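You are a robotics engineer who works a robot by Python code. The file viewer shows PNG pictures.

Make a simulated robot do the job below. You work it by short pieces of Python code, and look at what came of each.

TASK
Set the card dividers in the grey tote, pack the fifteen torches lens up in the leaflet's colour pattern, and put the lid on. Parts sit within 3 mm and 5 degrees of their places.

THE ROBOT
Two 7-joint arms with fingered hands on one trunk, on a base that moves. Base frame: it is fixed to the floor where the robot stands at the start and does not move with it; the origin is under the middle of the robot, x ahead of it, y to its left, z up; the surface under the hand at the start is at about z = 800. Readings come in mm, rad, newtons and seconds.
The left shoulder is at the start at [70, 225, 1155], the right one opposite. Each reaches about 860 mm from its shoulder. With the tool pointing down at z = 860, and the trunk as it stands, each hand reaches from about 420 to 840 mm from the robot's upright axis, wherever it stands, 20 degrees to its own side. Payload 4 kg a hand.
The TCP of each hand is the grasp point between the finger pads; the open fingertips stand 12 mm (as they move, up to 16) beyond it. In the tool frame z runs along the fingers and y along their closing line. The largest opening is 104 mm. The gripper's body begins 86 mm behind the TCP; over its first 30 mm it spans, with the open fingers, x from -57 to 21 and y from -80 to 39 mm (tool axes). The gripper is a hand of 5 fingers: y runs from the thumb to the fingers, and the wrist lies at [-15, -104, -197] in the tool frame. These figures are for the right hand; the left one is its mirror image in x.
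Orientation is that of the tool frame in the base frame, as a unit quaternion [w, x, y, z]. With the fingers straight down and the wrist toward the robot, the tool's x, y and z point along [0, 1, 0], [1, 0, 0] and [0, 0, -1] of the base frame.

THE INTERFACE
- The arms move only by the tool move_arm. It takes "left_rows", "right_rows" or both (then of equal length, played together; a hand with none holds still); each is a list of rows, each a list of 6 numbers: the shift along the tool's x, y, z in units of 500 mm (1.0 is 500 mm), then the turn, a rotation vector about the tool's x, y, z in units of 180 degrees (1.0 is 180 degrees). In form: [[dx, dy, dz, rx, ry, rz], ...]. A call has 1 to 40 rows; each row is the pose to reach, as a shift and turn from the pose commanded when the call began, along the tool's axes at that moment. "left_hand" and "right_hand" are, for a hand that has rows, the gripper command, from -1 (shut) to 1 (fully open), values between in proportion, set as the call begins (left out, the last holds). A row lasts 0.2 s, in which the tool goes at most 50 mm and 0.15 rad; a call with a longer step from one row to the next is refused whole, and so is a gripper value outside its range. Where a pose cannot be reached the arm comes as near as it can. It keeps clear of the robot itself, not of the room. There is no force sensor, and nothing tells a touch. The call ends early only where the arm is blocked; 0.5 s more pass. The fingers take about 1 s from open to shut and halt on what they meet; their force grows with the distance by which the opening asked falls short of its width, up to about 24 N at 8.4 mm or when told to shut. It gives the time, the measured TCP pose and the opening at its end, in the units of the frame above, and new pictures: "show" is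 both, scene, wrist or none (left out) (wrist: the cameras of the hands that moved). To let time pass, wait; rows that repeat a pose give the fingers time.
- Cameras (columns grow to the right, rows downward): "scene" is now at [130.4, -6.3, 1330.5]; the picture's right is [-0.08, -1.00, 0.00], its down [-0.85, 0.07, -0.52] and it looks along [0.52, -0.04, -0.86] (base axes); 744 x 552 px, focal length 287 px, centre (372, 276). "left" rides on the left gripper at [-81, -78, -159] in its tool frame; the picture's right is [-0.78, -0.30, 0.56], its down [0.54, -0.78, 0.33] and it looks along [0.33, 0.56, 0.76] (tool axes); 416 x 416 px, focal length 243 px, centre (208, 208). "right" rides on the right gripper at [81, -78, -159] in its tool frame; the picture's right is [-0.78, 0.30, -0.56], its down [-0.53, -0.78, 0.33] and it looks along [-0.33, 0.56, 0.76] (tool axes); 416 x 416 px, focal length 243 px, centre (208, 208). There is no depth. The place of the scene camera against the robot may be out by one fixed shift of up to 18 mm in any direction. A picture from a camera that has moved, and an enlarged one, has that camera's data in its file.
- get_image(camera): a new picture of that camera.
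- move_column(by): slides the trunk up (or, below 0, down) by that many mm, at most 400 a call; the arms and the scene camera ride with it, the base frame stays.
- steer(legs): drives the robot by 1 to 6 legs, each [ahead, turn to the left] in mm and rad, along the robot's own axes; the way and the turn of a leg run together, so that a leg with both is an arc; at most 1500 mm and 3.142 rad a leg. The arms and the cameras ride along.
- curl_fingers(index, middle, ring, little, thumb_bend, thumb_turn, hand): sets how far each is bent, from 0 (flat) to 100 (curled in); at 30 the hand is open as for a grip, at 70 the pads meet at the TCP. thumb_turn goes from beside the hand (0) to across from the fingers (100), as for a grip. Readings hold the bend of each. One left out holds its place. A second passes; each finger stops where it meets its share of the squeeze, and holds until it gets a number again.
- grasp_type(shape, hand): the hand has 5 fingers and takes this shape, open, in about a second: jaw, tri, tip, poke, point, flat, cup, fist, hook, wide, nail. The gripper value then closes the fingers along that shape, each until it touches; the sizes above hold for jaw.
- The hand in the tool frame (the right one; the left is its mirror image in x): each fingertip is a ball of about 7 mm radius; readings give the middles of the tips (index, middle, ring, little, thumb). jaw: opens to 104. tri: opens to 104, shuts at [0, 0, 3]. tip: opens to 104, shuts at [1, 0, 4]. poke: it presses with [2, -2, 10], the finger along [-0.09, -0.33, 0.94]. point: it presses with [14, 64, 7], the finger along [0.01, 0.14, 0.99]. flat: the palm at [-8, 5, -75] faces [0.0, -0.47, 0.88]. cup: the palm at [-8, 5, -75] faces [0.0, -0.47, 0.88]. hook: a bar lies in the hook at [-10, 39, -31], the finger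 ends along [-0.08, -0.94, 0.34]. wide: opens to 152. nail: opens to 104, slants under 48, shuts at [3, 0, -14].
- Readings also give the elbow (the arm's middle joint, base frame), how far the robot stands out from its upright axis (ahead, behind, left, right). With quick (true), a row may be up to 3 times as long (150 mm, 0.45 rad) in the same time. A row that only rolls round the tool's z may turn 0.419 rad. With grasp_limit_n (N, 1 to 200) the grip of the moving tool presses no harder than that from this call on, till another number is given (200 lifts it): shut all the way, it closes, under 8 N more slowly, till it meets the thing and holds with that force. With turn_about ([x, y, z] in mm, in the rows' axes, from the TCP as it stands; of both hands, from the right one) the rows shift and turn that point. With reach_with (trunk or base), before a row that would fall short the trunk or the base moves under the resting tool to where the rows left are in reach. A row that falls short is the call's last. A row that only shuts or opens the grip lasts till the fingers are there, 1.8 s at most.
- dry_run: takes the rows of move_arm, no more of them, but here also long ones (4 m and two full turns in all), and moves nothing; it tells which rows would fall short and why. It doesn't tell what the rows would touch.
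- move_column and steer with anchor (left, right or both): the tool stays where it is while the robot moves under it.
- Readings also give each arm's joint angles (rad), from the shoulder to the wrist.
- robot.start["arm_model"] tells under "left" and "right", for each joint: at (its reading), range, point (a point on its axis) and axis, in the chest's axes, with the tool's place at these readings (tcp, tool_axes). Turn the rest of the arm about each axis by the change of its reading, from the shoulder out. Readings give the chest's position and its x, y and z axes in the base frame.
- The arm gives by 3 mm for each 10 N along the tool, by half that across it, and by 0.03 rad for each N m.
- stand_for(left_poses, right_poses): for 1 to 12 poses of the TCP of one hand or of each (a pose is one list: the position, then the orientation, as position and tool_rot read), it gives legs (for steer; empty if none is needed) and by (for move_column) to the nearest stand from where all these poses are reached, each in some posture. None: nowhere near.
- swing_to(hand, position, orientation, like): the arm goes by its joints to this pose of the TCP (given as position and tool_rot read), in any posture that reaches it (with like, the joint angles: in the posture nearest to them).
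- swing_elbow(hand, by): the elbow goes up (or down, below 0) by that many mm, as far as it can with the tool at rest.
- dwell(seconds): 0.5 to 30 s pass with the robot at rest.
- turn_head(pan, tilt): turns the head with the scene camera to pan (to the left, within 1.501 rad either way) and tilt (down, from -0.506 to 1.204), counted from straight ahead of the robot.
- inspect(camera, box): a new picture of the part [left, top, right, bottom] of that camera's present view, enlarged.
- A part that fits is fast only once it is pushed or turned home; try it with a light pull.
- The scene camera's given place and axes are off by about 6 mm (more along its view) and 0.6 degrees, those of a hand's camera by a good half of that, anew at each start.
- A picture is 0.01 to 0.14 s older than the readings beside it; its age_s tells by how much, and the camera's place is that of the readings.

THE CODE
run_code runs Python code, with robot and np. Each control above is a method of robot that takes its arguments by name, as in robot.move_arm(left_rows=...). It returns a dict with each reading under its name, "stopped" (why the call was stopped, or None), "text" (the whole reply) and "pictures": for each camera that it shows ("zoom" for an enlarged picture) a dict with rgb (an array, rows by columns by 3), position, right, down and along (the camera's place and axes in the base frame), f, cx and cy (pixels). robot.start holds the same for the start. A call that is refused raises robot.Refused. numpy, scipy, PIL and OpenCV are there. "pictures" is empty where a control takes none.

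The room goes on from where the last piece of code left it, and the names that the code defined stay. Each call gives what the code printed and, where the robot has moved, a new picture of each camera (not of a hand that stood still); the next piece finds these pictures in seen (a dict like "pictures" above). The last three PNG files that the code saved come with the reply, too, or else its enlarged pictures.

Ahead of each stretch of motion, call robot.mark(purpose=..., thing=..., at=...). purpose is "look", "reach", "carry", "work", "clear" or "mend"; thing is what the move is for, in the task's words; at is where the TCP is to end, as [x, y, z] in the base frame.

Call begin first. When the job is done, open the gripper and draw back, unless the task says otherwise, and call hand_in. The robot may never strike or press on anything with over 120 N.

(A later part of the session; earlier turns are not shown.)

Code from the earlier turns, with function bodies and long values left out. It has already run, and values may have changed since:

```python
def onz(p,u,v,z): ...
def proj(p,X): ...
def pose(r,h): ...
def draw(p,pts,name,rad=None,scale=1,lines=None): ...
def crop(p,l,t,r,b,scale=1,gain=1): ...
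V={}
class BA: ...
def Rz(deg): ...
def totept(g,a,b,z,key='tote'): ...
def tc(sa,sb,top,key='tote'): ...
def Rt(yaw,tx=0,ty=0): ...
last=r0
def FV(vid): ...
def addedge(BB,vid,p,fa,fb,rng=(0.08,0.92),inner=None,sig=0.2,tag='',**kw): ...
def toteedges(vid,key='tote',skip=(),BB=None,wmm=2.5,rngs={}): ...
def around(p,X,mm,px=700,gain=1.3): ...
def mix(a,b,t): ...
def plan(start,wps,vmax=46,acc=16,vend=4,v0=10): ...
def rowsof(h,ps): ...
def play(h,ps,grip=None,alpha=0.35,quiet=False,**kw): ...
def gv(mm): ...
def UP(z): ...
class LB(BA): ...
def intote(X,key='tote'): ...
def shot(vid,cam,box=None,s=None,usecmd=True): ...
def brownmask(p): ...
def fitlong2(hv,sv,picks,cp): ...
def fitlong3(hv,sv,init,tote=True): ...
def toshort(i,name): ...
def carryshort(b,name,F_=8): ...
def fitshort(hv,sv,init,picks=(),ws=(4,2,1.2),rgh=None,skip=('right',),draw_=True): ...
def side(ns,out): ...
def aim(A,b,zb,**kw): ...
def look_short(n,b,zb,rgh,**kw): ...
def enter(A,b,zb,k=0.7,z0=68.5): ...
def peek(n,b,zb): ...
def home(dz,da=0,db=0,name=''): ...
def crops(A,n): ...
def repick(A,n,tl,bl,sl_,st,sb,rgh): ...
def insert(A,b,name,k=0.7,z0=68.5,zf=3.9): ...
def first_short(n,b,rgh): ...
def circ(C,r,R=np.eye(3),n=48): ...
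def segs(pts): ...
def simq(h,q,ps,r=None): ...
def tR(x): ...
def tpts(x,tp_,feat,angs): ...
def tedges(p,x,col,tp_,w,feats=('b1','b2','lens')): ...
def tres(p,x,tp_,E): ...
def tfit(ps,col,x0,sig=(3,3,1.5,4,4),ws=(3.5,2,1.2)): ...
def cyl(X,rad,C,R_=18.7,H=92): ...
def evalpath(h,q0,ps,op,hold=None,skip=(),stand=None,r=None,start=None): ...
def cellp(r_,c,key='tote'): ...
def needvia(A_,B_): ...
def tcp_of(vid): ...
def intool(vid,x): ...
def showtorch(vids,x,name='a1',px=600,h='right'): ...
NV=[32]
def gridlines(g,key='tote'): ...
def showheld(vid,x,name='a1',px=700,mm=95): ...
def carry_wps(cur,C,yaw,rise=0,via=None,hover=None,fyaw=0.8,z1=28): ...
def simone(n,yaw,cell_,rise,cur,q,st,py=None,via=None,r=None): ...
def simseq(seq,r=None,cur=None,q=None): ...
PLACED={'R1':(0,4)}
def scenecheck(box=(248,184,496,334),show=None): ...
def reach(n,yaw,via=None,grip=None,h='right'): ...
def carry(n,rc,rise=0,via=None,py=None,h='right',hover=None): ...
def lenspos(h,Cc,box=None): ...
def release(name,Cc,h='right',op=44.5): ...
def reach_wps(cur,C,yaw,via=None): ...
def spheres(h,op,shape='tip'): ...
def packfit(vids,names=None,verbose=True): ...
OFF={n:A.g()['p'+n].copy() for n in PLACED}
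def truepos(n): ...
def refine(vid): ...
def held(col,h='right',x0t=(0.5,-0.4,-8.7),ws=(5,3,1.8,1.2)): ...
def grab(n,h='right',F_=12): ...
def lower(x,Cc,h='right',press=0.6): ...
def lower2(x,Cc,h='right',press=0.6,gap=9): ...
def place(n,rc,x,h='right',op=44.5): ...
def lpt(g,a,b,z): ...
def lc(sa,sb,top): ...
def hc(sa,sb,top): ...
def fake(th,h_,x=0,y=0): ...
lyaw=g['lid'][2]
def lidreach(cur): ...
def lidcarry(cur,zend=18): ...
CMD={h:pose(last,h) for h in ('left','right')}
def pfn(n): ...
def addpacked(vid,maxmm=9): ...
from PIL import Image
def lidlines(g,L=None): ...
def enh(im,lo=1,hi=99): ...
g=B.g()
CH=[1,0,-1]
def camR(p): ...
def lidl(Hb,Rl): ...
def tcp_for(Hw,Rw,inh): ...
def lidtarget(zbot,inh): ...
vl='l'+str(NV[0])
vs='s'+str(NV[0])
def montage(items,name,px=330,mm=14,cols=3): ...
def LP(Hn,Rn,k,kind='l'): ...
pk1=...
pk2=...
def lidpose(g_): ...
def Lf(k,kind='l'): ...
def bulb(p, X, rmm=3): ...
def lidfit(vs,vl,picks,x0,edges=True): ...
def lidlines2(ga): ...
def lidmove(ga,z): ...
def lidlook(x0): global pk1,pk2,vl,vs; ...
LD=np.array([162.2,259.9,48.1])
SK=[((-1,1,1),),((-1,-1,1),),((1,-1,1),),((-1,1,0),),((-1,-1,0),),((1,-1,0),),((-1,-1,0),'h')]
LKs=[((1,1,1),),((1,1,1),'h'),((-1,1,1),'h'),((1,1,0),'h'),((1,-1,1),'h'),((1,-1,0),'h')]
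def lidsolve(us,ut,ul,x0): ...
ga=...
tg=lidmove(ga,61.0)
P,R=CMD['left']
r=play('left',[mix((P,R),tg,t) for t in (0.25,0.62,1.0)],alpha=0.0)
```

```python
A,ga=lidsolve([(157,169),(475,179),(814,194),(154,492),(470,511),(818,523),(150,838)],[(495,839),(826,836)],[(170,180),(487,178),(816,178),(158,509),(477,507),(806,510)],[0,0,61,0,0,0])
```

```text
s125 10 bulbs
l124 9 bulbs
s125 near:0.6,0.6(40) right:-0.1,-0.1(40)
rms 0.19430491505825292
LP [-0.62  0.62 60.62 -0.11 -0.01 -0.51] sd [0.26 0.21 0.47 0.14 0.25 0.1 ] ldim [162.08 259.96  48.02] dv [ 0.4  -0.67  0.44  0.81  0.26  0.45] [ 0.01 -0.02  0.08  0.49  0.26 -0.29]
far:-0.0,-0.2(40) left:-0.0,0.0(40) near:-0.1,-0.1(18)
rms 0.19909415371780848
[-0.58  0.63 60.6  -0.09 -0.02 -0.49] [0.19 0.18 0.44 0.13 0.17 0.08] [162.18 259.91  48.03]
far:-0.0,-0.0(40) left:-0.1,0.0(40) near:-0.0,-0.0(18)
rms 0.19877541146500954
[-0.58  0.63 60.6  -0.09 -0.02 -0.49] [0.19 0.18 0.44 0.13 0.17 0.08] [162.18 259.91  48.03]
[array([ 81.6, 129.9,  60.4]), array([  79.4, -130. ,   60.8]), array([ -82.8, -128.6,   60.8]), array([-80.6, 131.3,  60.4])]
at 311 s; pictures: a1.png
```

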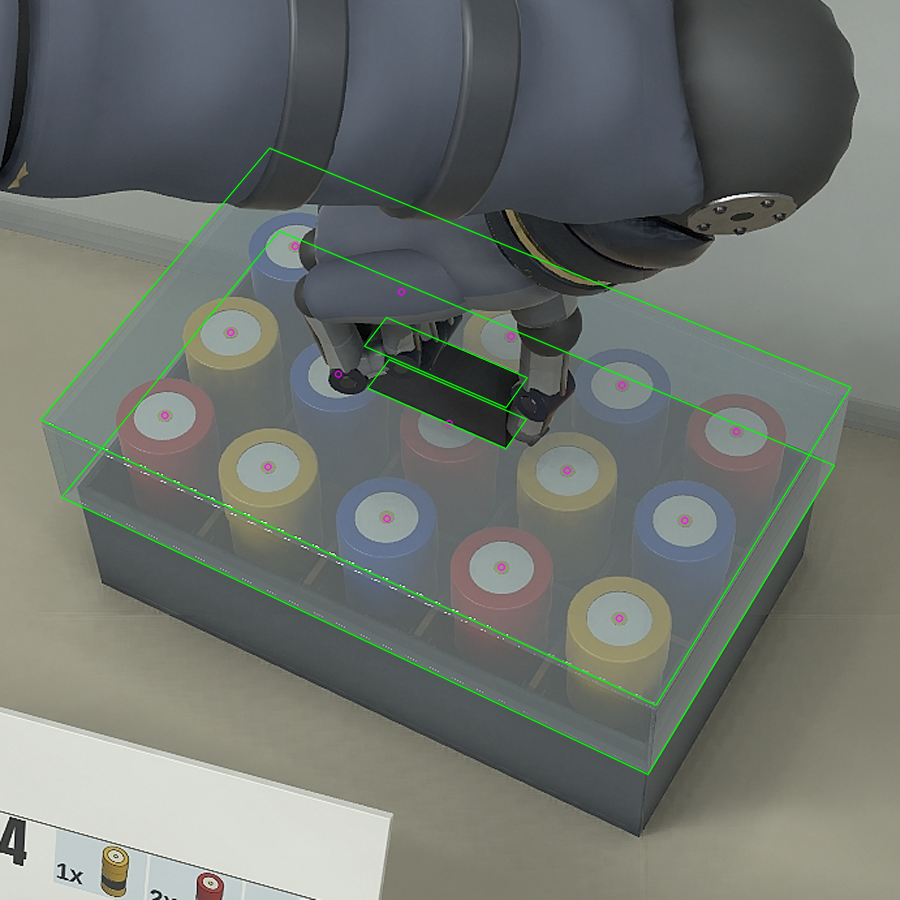

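```python
g2=dict(ga);g2['LP']=ga['LP']*np.array([.5,.5,1,0,0,.5]);tg=lidmove(g2,48.0);P,R=CMD['left'];print(tg[0]-P)
robot.mark(purpose='work',thing='lid',at=[float(v) for v in tg[0]])
r=play('left',[mix((P,R),tg,t) for t in (0.2,0.5,0.75,0.9,1.0)],alpha=0.0);print(r['left_fingertips'][0],r['left_fingertips'][4])
lidlook([0,0,50.5,0,0,0])
```

```text
[  0.16  -0.41 -12.6 ]
t=312.8 n=5 stop=None P=[658.5  74.8 915.7] err=[0.68 0.63 4.18] rot=[-0.01 -0.52  0.14] open=53.0 j=[ 0.7  0.9 -1.2  1.4  0.7 -1.7  2.4] cz=1396 sw=84 fore=158 cam=316
[-0.9, 33.7, 3.9] [0.0, -35.0, 2.8]
l126 s127
at 313 s; pictures: scene, left, a1.png, a2.png
```

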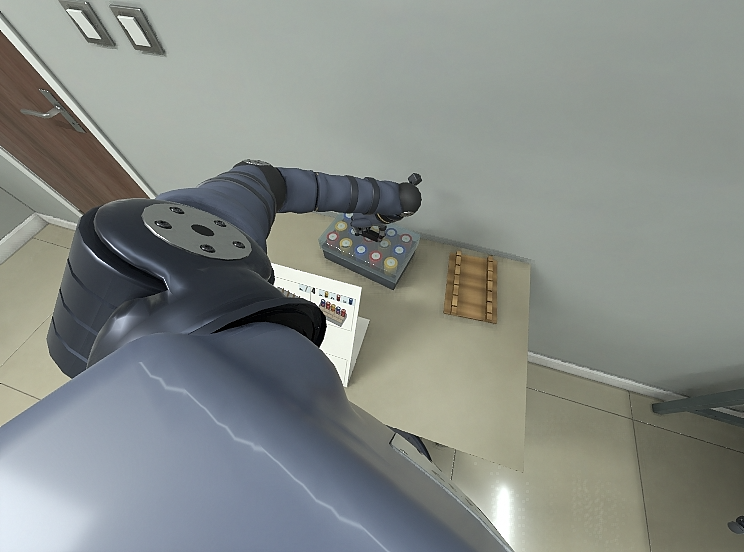

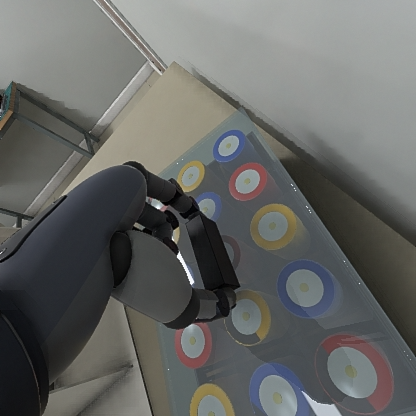

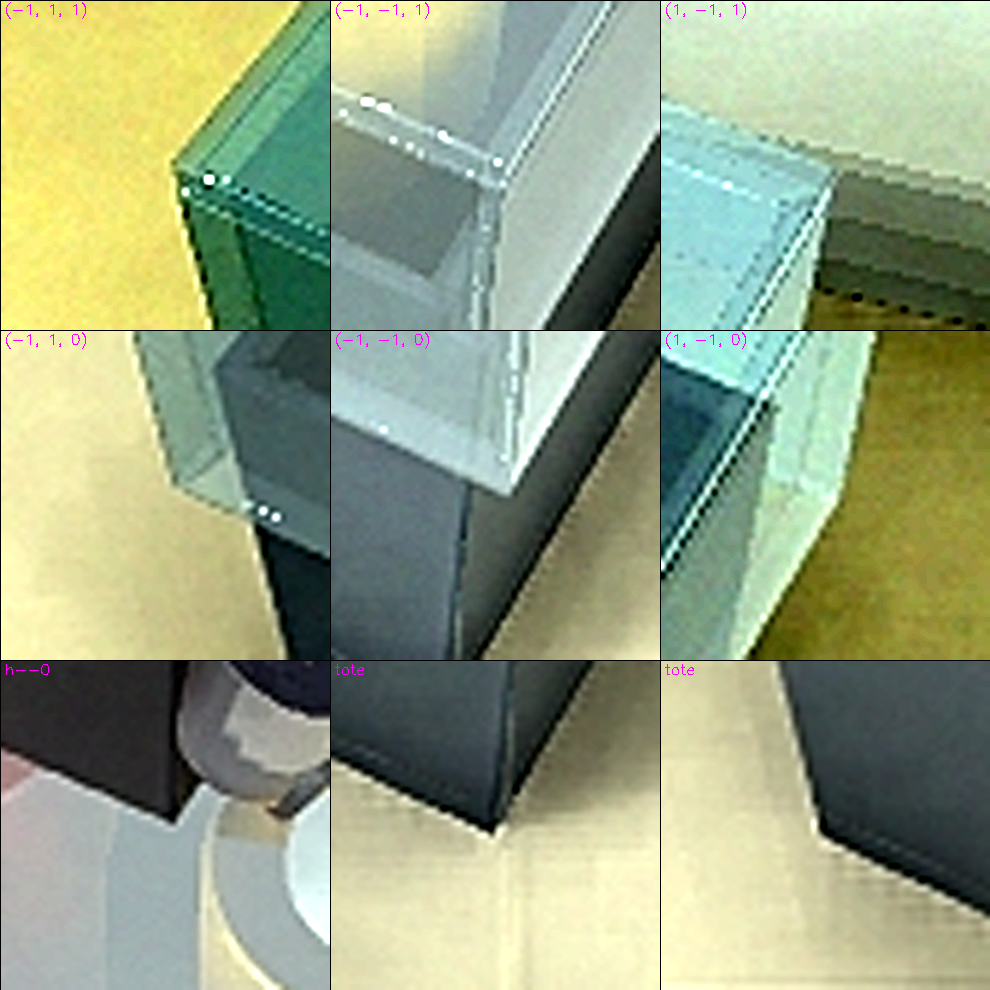

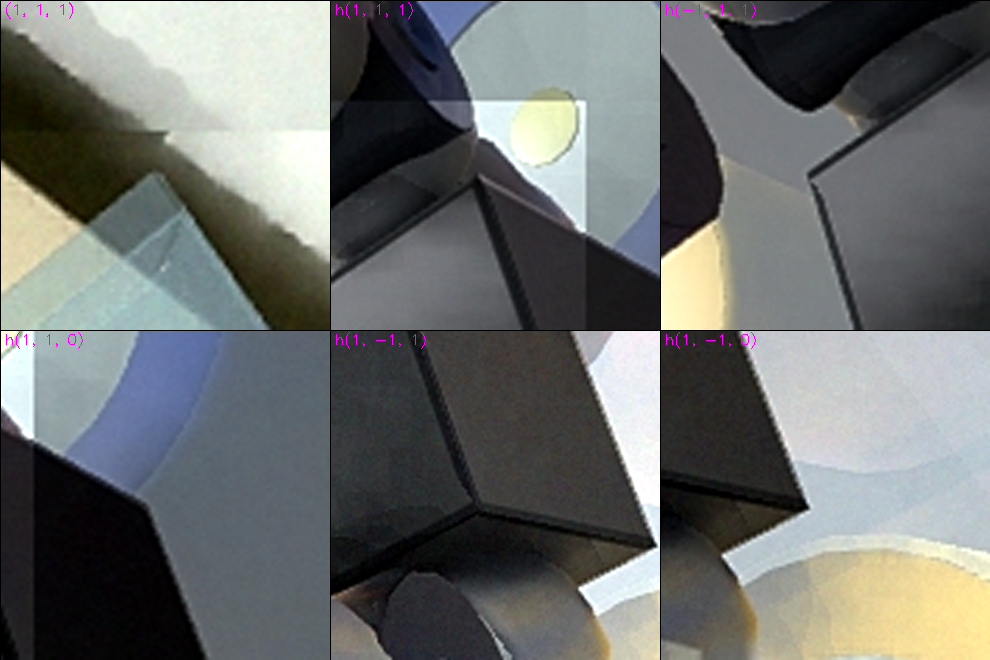

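```python
A,ga=lidsolve([(171,161),(503,162),(838,171),(172,484),(511,497),(839,498),(175,826)],[(496,837),(820,833)],[(156,171),(479,175),(806,175),(148,505),(479,509),(810,509)],[0,0,51,0,0,0])
print('torch top',cellp(0,0)[2]-g['zt'][0], 'lid top',ga['LP'][2]+ga['ldim'][2])
# the leaflet once more, for the lid's step
cands=[k for k in V if V[k]['cam']=='scene'];print(cands[:12])
vid='s'+str(NV[0]);NV[0]+=1;shot(vid,'scene',[248,248,372,400]);p=V[vid]
Image.fromarray(crop(p,262*6,258*6,372*6,392*6,1.3)['rgb']).save('a2.png')
```

```text
s127 10 bulbs
l126 9 bulbs
s127 near:0.7,0.7(40) right:-0.1,-0.1(40)
rms 0.2319608005796512
LP [ 0.14 -0.84 52.23 -0.03  0.22 -0.09] sd [0.26 0.21 0.48 0.14 0.25 0.1 ] ldim [162.09 260.05  47.96] dv [ 0.69 -0.34 -0.71  0.86  0.28 -1.18] [-0.02 -0.08  0.11  0.59  0.28 -0.42]
far:-0.1,-0.0(40) left:0.0,-0.1(40) near:-0.4,-0.4(18)
rms 0.25650806745509946
[ 0.34 -0.77 52.05 -0.01  0.03 -0.12] [0.19 0.18 0.44 0.13 0.17 0.08] [162.06 259.99  47.98]
far:-0.1,-0.0(40) left:-0.1,0.0(40) near:-0.0,-0.0(18)
rms 0.25643456173401696
[ 0.34 -0.77 52.05 -0.01  0.03 -0.12] [0.19 0.18 0.44 0.13 0.17 0.08] [162.05 259.99  47.98]
[array([ 81.6, 129.1,  52. ]), array([  81.1, -130.9,   52. ]), array([ -81. , -130.6,   52.1]), array([-80.4, 129.4,  52.1])]
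torch top 96.0 lid top 100.0292819007753
['s0', 's1', 's2', 's3', 's5', 's6', 's7', 's8', 's9', 's10', 's11', 's13']
at 313 s; pictures: a1.png, a2.png
```

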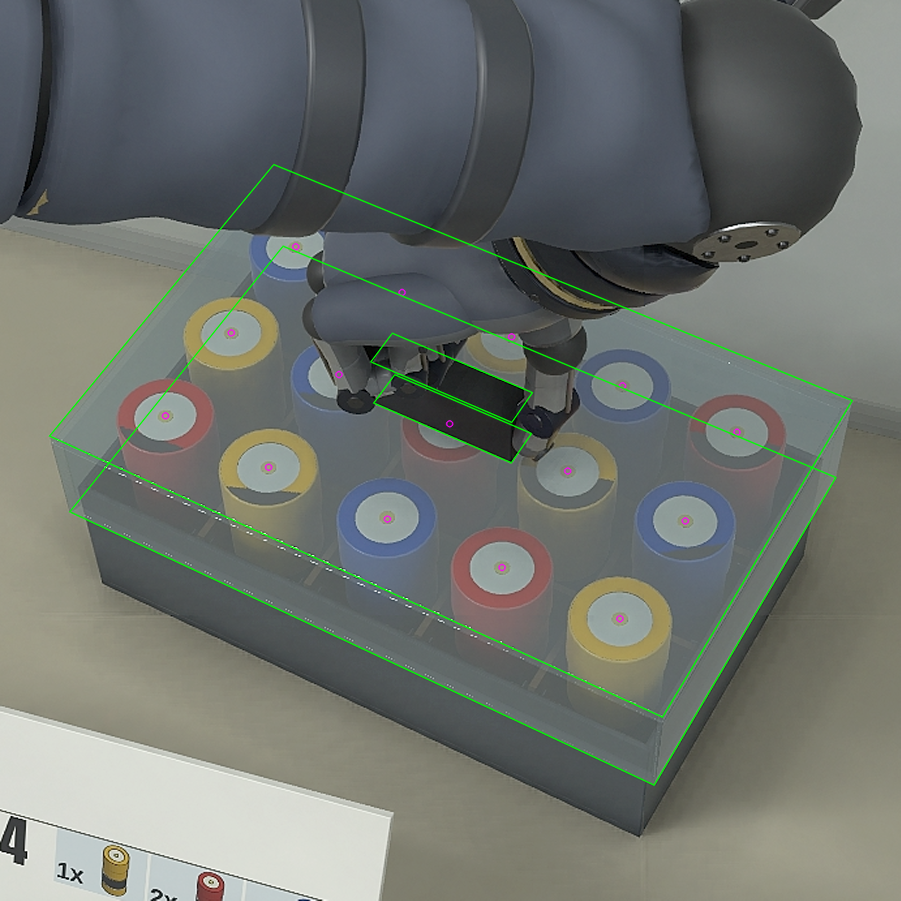

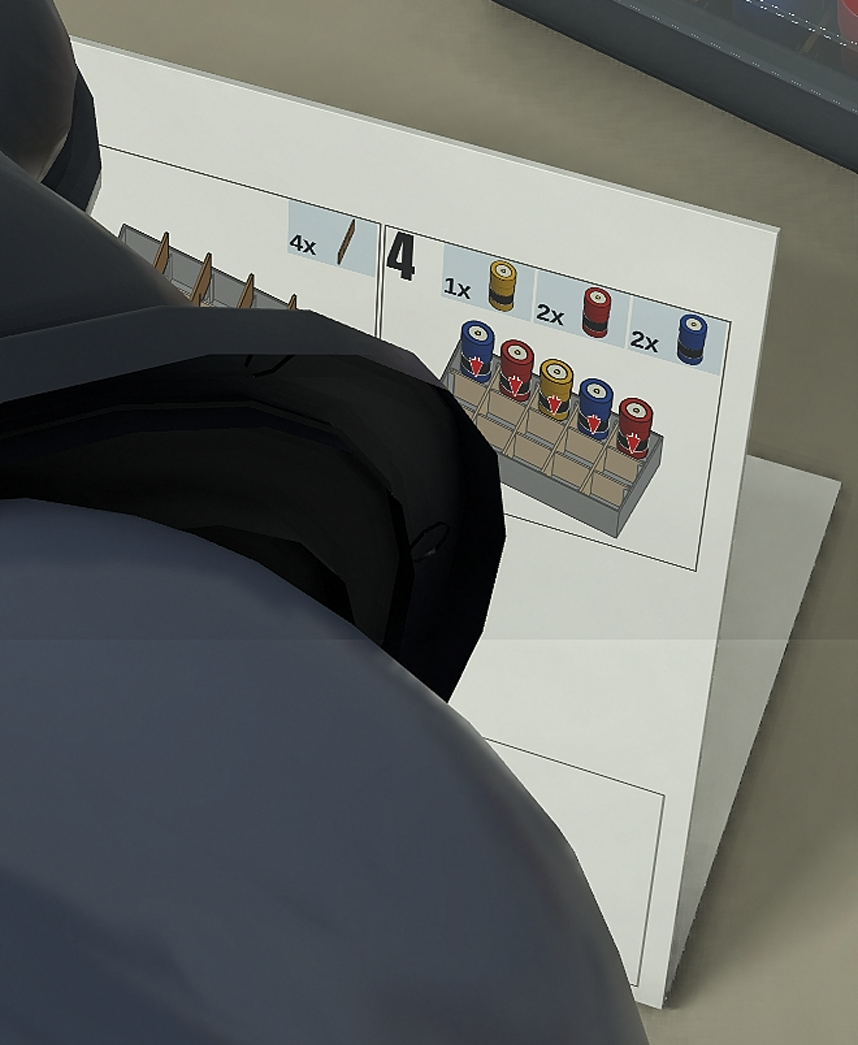

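```python
P,R=CMD['left'];Pm,Rm=pose(last,'left');P1=P+UP(3.8)
Pend=np.array([655,290,1010.]);Rend=Rt(lyaw+88)
ps=[(P1,R)]*3+plan((P1,R),[(P1+UP(25),R,0,20),(P1+UP(75),R,40),(Pend,Rend)],v0=6)
q=np.array(last['left_joint angles']);q1,s,m=evalpath('left',q,ps,76,start=CMD['left']);print(s,q1)
print([np.round(p_[0]).tolist() for p_ in ps])
print(robot.dry_run(left_rows=rowsof('left',ps))['text'][:200])
Image.fromarray(np.zeros((8,8,3),np.uint8)).save('a1.png')
```

```text
n=12 leaf=162 arm=115 wall=48 torch=5(Y5) j6:0.22 sw=110 [ 0.58  1.49 -1.11  1.63  0.94 -1.47  2.35]
[[658.0, 74.0, 915.0], [658.0, 74.0, 915.0], [658.0, 74.0, 915.0], [658.0, 74.0, 929.0], [658.0, 74.0, 951.0], [658.0, 85.0, 982.0], [657.0, 118.0, 994.0], [657.0, 161.0, 998.0], [656.0, 207.0, 1002.0], [656.0, 250.0, 1006.0], [655.0, 278.0, 1009.0], [655.0, 290.0, 1010.0]]
every row is in reach
left fingertips at the last pose, as now bent (base frame): [[663.0, 323.0, 1006.0], [646.0, 290.0, 1069.0], [629.0, 292.0, 1075.0], [618.0, 293.0, 1080.0], [648.0, 256.0, 1007.0
at 313 s; pictures: scene, a1.png
```

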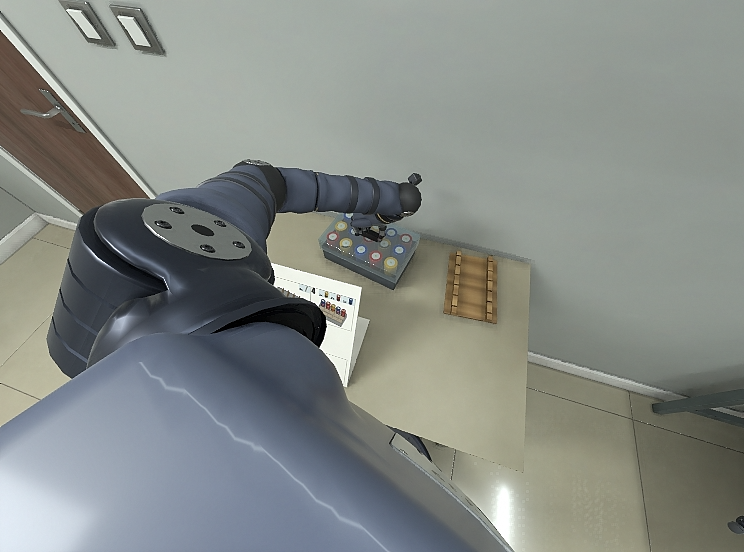

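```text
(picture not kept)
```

```python
robot.mark(purpose='clear',thing='lid',at=[float(v) for v in Pend])
r=play('left',[(P1,R)]+ps,grip=gv(80))
vs='s'+str(NV[0]);NV[0]+=1;shot(vs,'scene',[270,170,456,325]);pS=FV(vs);print(vs)
gg={**g,'LP':np.array([0,0,52.,0,0,0]),'ldim':LD}
pk1=montage([(pS,Lf(k)(gg),str(k)) for k in [(-1,1,1),(-1,-1,1),(1,-1,1),(-1,1,0),(-1,-1,0),(1,-1,0),(1,1,1)]]+[(pS,totept(g,-76.6,-125.6,0),'tote'),(pS,totept(g,-76.6,125.6,0),'tote')],'a1')
Image.fromarray(around(pS,totept(g,0,0,70),165,1000,1.3)['rgb']).save('a2.png')
```

```text
t=315.9 n=13 stop=None P=[ 654.5  290.9 1010. ] err=[-0.5  0.9  0. ] rot=[-0.1   0.13 -0.11] open=82.0 j=[ 0.6  1.5 -1.1  1.6  0.9 -1.5  2.3] cz=1396 sw=110 fore=228 cam=309
s129
at 316 s; pictures: scene, left, a1.png, a2.png
```

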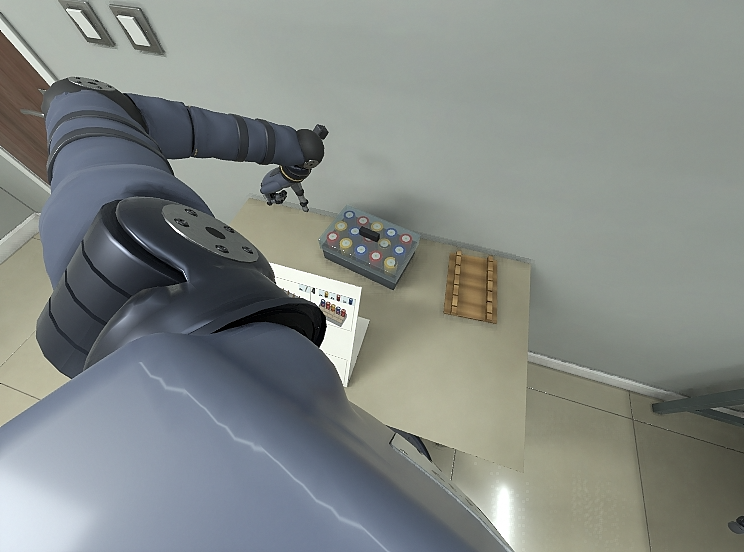

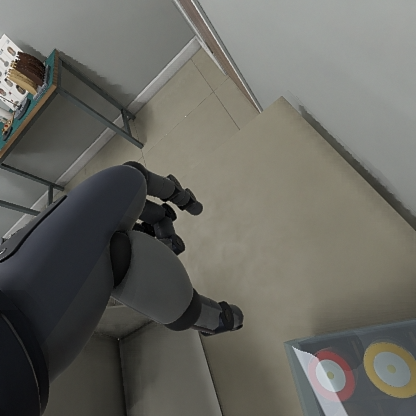

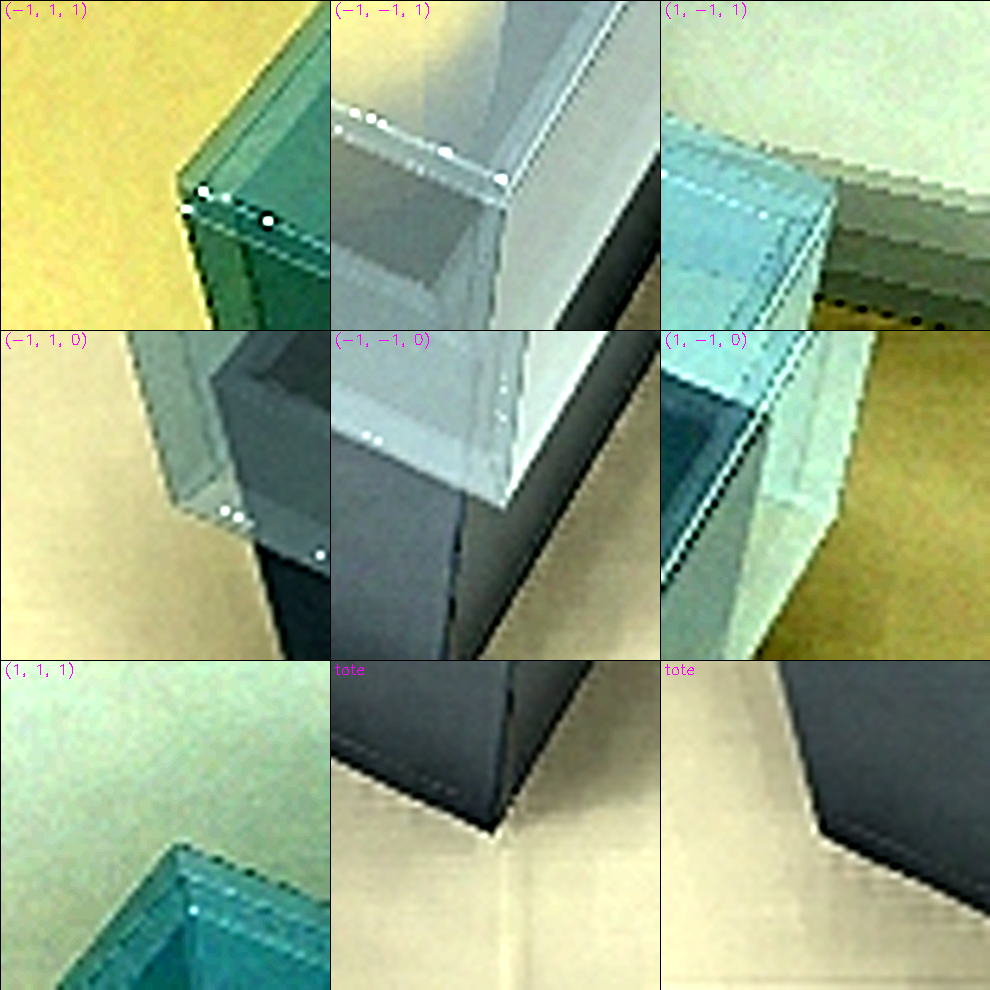

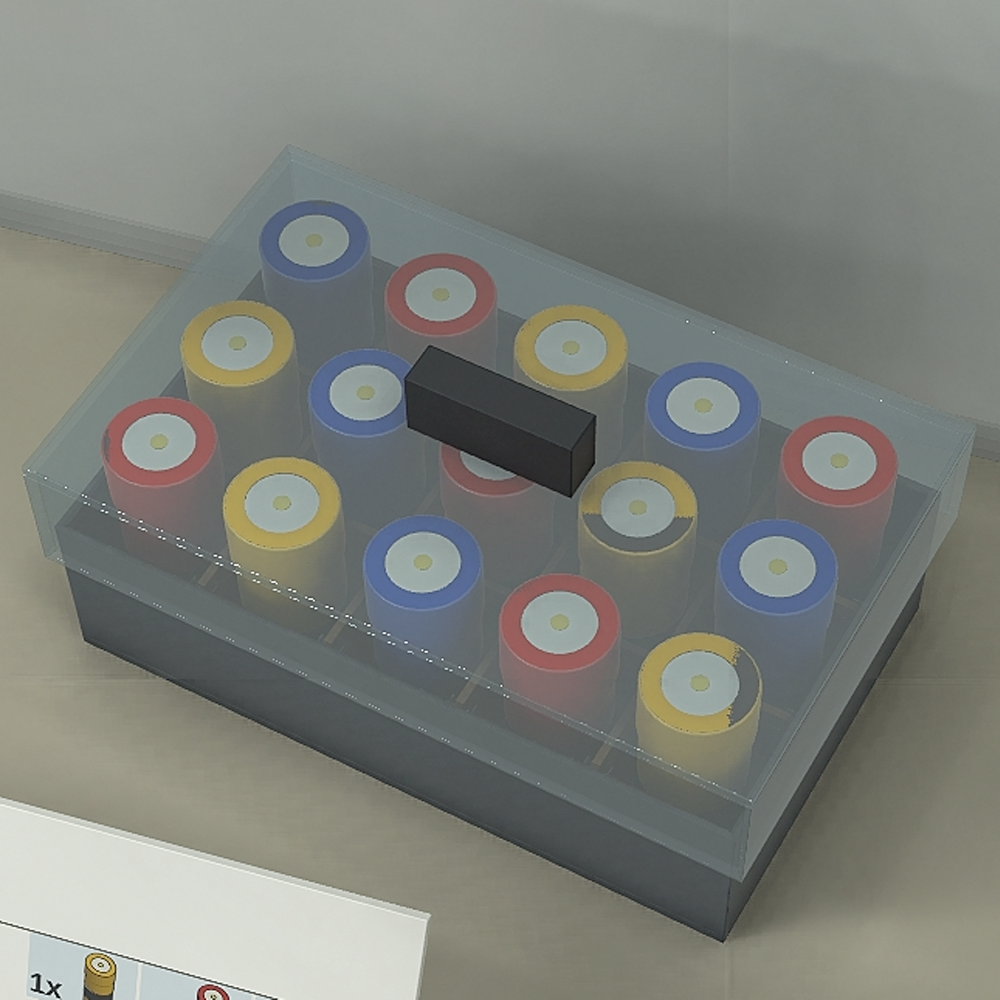

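```python
A=LB([vs]);A.add('LP',[0,0,52,0,0,0],np.array([20,20,.3,.15,.15,5]))
for uv,k in zip([(175,179),(506,180),(839,184),(171,502),(506,512),(836,515),(177,841)],[(-1,1,1),(-1,-1,1),(1,-1,1),(-1,1,0),(-1,-1,0),(1,-1,0),(1,1,1)]): A.ob(vs,*pk1(*uv),Lf(k),.2,str(k))
A.const['ldim']=np.array([162.1,260,48.])
A.ob(vs,*pk1(495,838),tc(-1,-1,0,'tote'),.2);A.ob(vs,*pk1(819,835),tc(-1,1,0,'tote'),.2);toteedges(vs,BB=A,skip=('far','left'),wmm=2);A.solve();ga=A.g();print('lid',ga['LP'],'dv',ga['v_'+vs])
p=A.fix(V[vs],'scene',vs)
for n,rc in sorted(PLACED.items(),key=lambda t:t[1]):
    o=bulb(p,truepos(n))
    if o is not None:
        d=(Rz(-g['tote'][2])@(onz(p,*o,cellp(*rc)[2])-cellp(*rc)))[:2];print(rc,n,np.round(d,1),round(float(np.linalg.norm(d)),1),'before',np.round(OFF[n],1))
    else: print(rc,n,'hidden; before',np.round(OFF[n],1))
Xl=np.array([358.7,271,934.])
for k in ['s0','s1','s2']:
    q_=V[k];print(k,q_['rgb'].shape,proj(q_,Xl))
q_=V['s0'];Image.fromarray(around(q_,Xl,260,1300,1.0)['rgb']).save('a1.png')
```

```text
s129 near:0.7,0.7(40) right:-0.1,-0.1(40)
rms 0.21186481782197164
lid [-0.06 -1.15 52.02  0.03  0.03 -0.09] dv [-0.02 -0.06  0.12  0.6   0.35 -0.31]
(0, 0) B1 [0.8 1.2] 1.4 before [0.7 1.2]
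(0, 1) R5 [0.2 0.5] 0.5 before [0.1 0.5]
(0, 2) Y1 [0.7 0.3] 0.8 before [0.6 0.3]
(0, 3) B4 [-0.6  0.1] 0.6 before [-0.6  0. ]
(0, 4) R1 [0.  0.5] 0.5 before [-0.   0.6]
(1, 0) Y4 [-1.  -0.1] 1.0 before [-1.  -0.2]
(1, 1) B2 [1. 1.] 1.4 before [1.  0.9]
(1, 2) R2 hidden; before [0.3 0.4]
(1, 3) Y5 [ 1.8 -0.7] 1.9 before [ 1.9 -0.6]
(1, 4) B3 [ 2.2 -0.6] 2.3 before [ 2.1 -0.6]
(2, 0) R3 [ 0.7 -0.1] 0.7 before [ 0.8 -0.2]
(2, 1) Y2 [-1.5  1.2] 1.9 before [-1.4  1.1]
(2, 2) B5 [-0.2 -0.7] 0.7 before [-0.9 -1.3]
(2, 3) R4 [ 0.2 -0.1] 0.2 before [ 0.2 -0.1]
(2, 4) Y3 [0.7 0.8] 1.0 before [0.7 0.8]
s0 (3312, 4464, 3) [1095.2  1767.24]
s1 (3312, 4464, 3) [1408.35 2024.31]
s2 (3312, 4464, 3) [1498.75 1992.2 ]
at 316 s; pictures: a1.png
```

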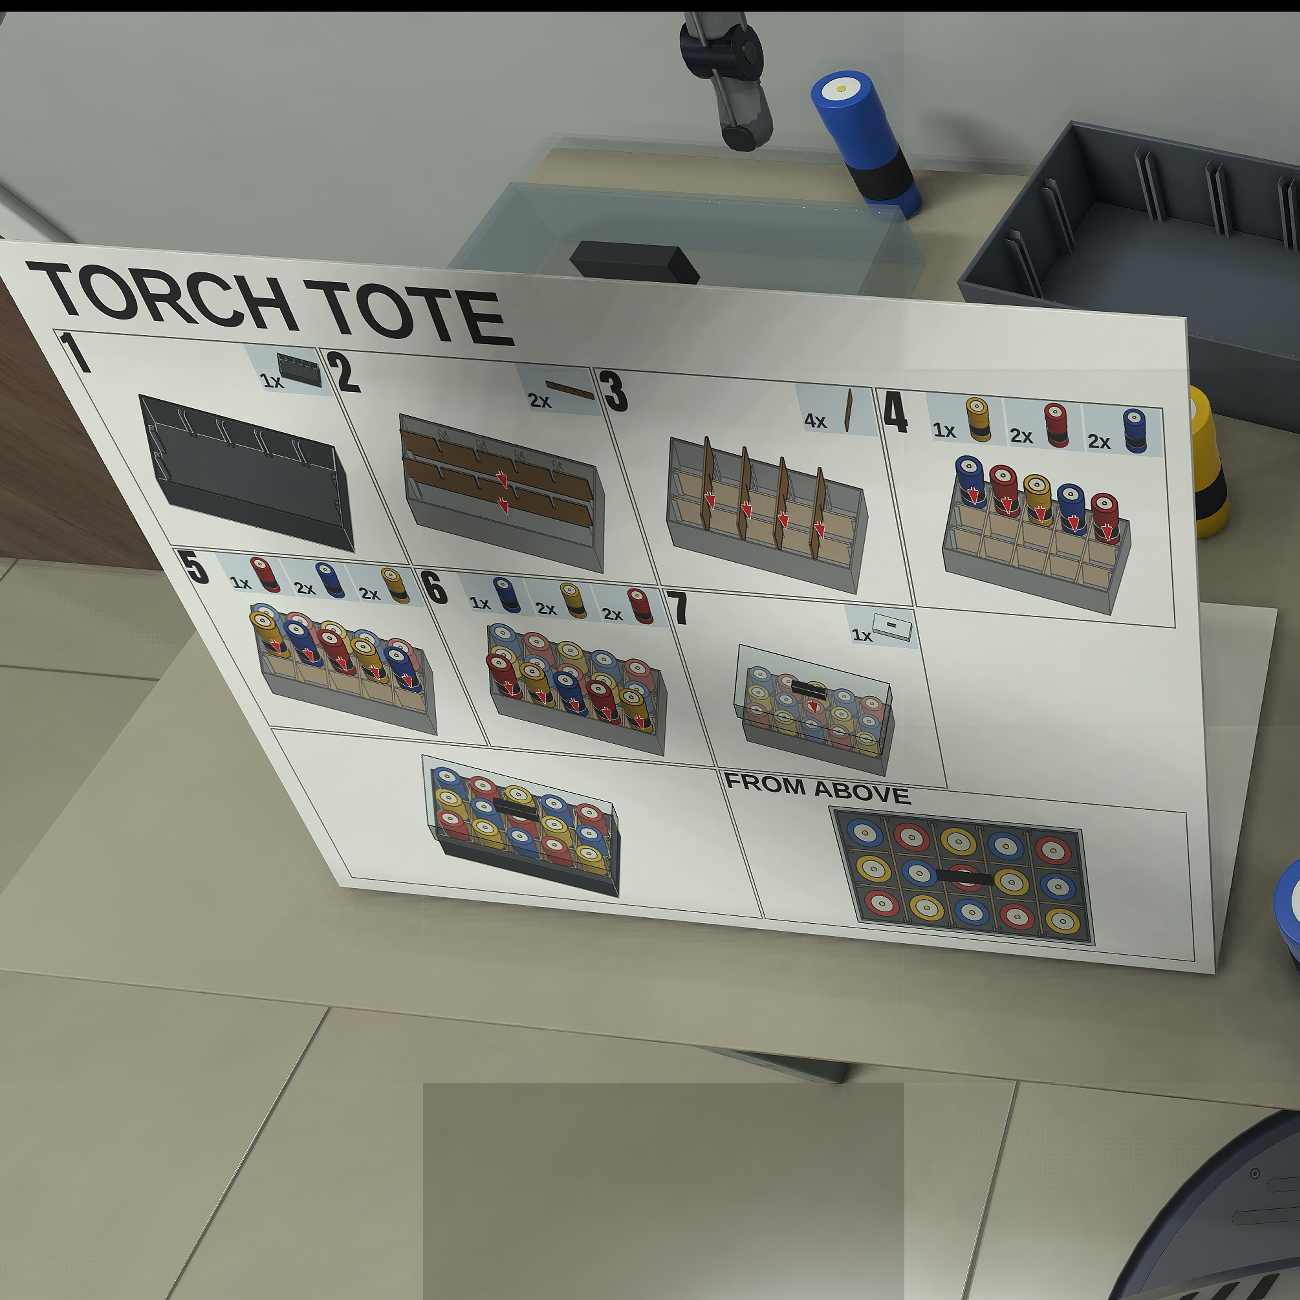

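Request:
hand_in()

```text
Handed in.
```

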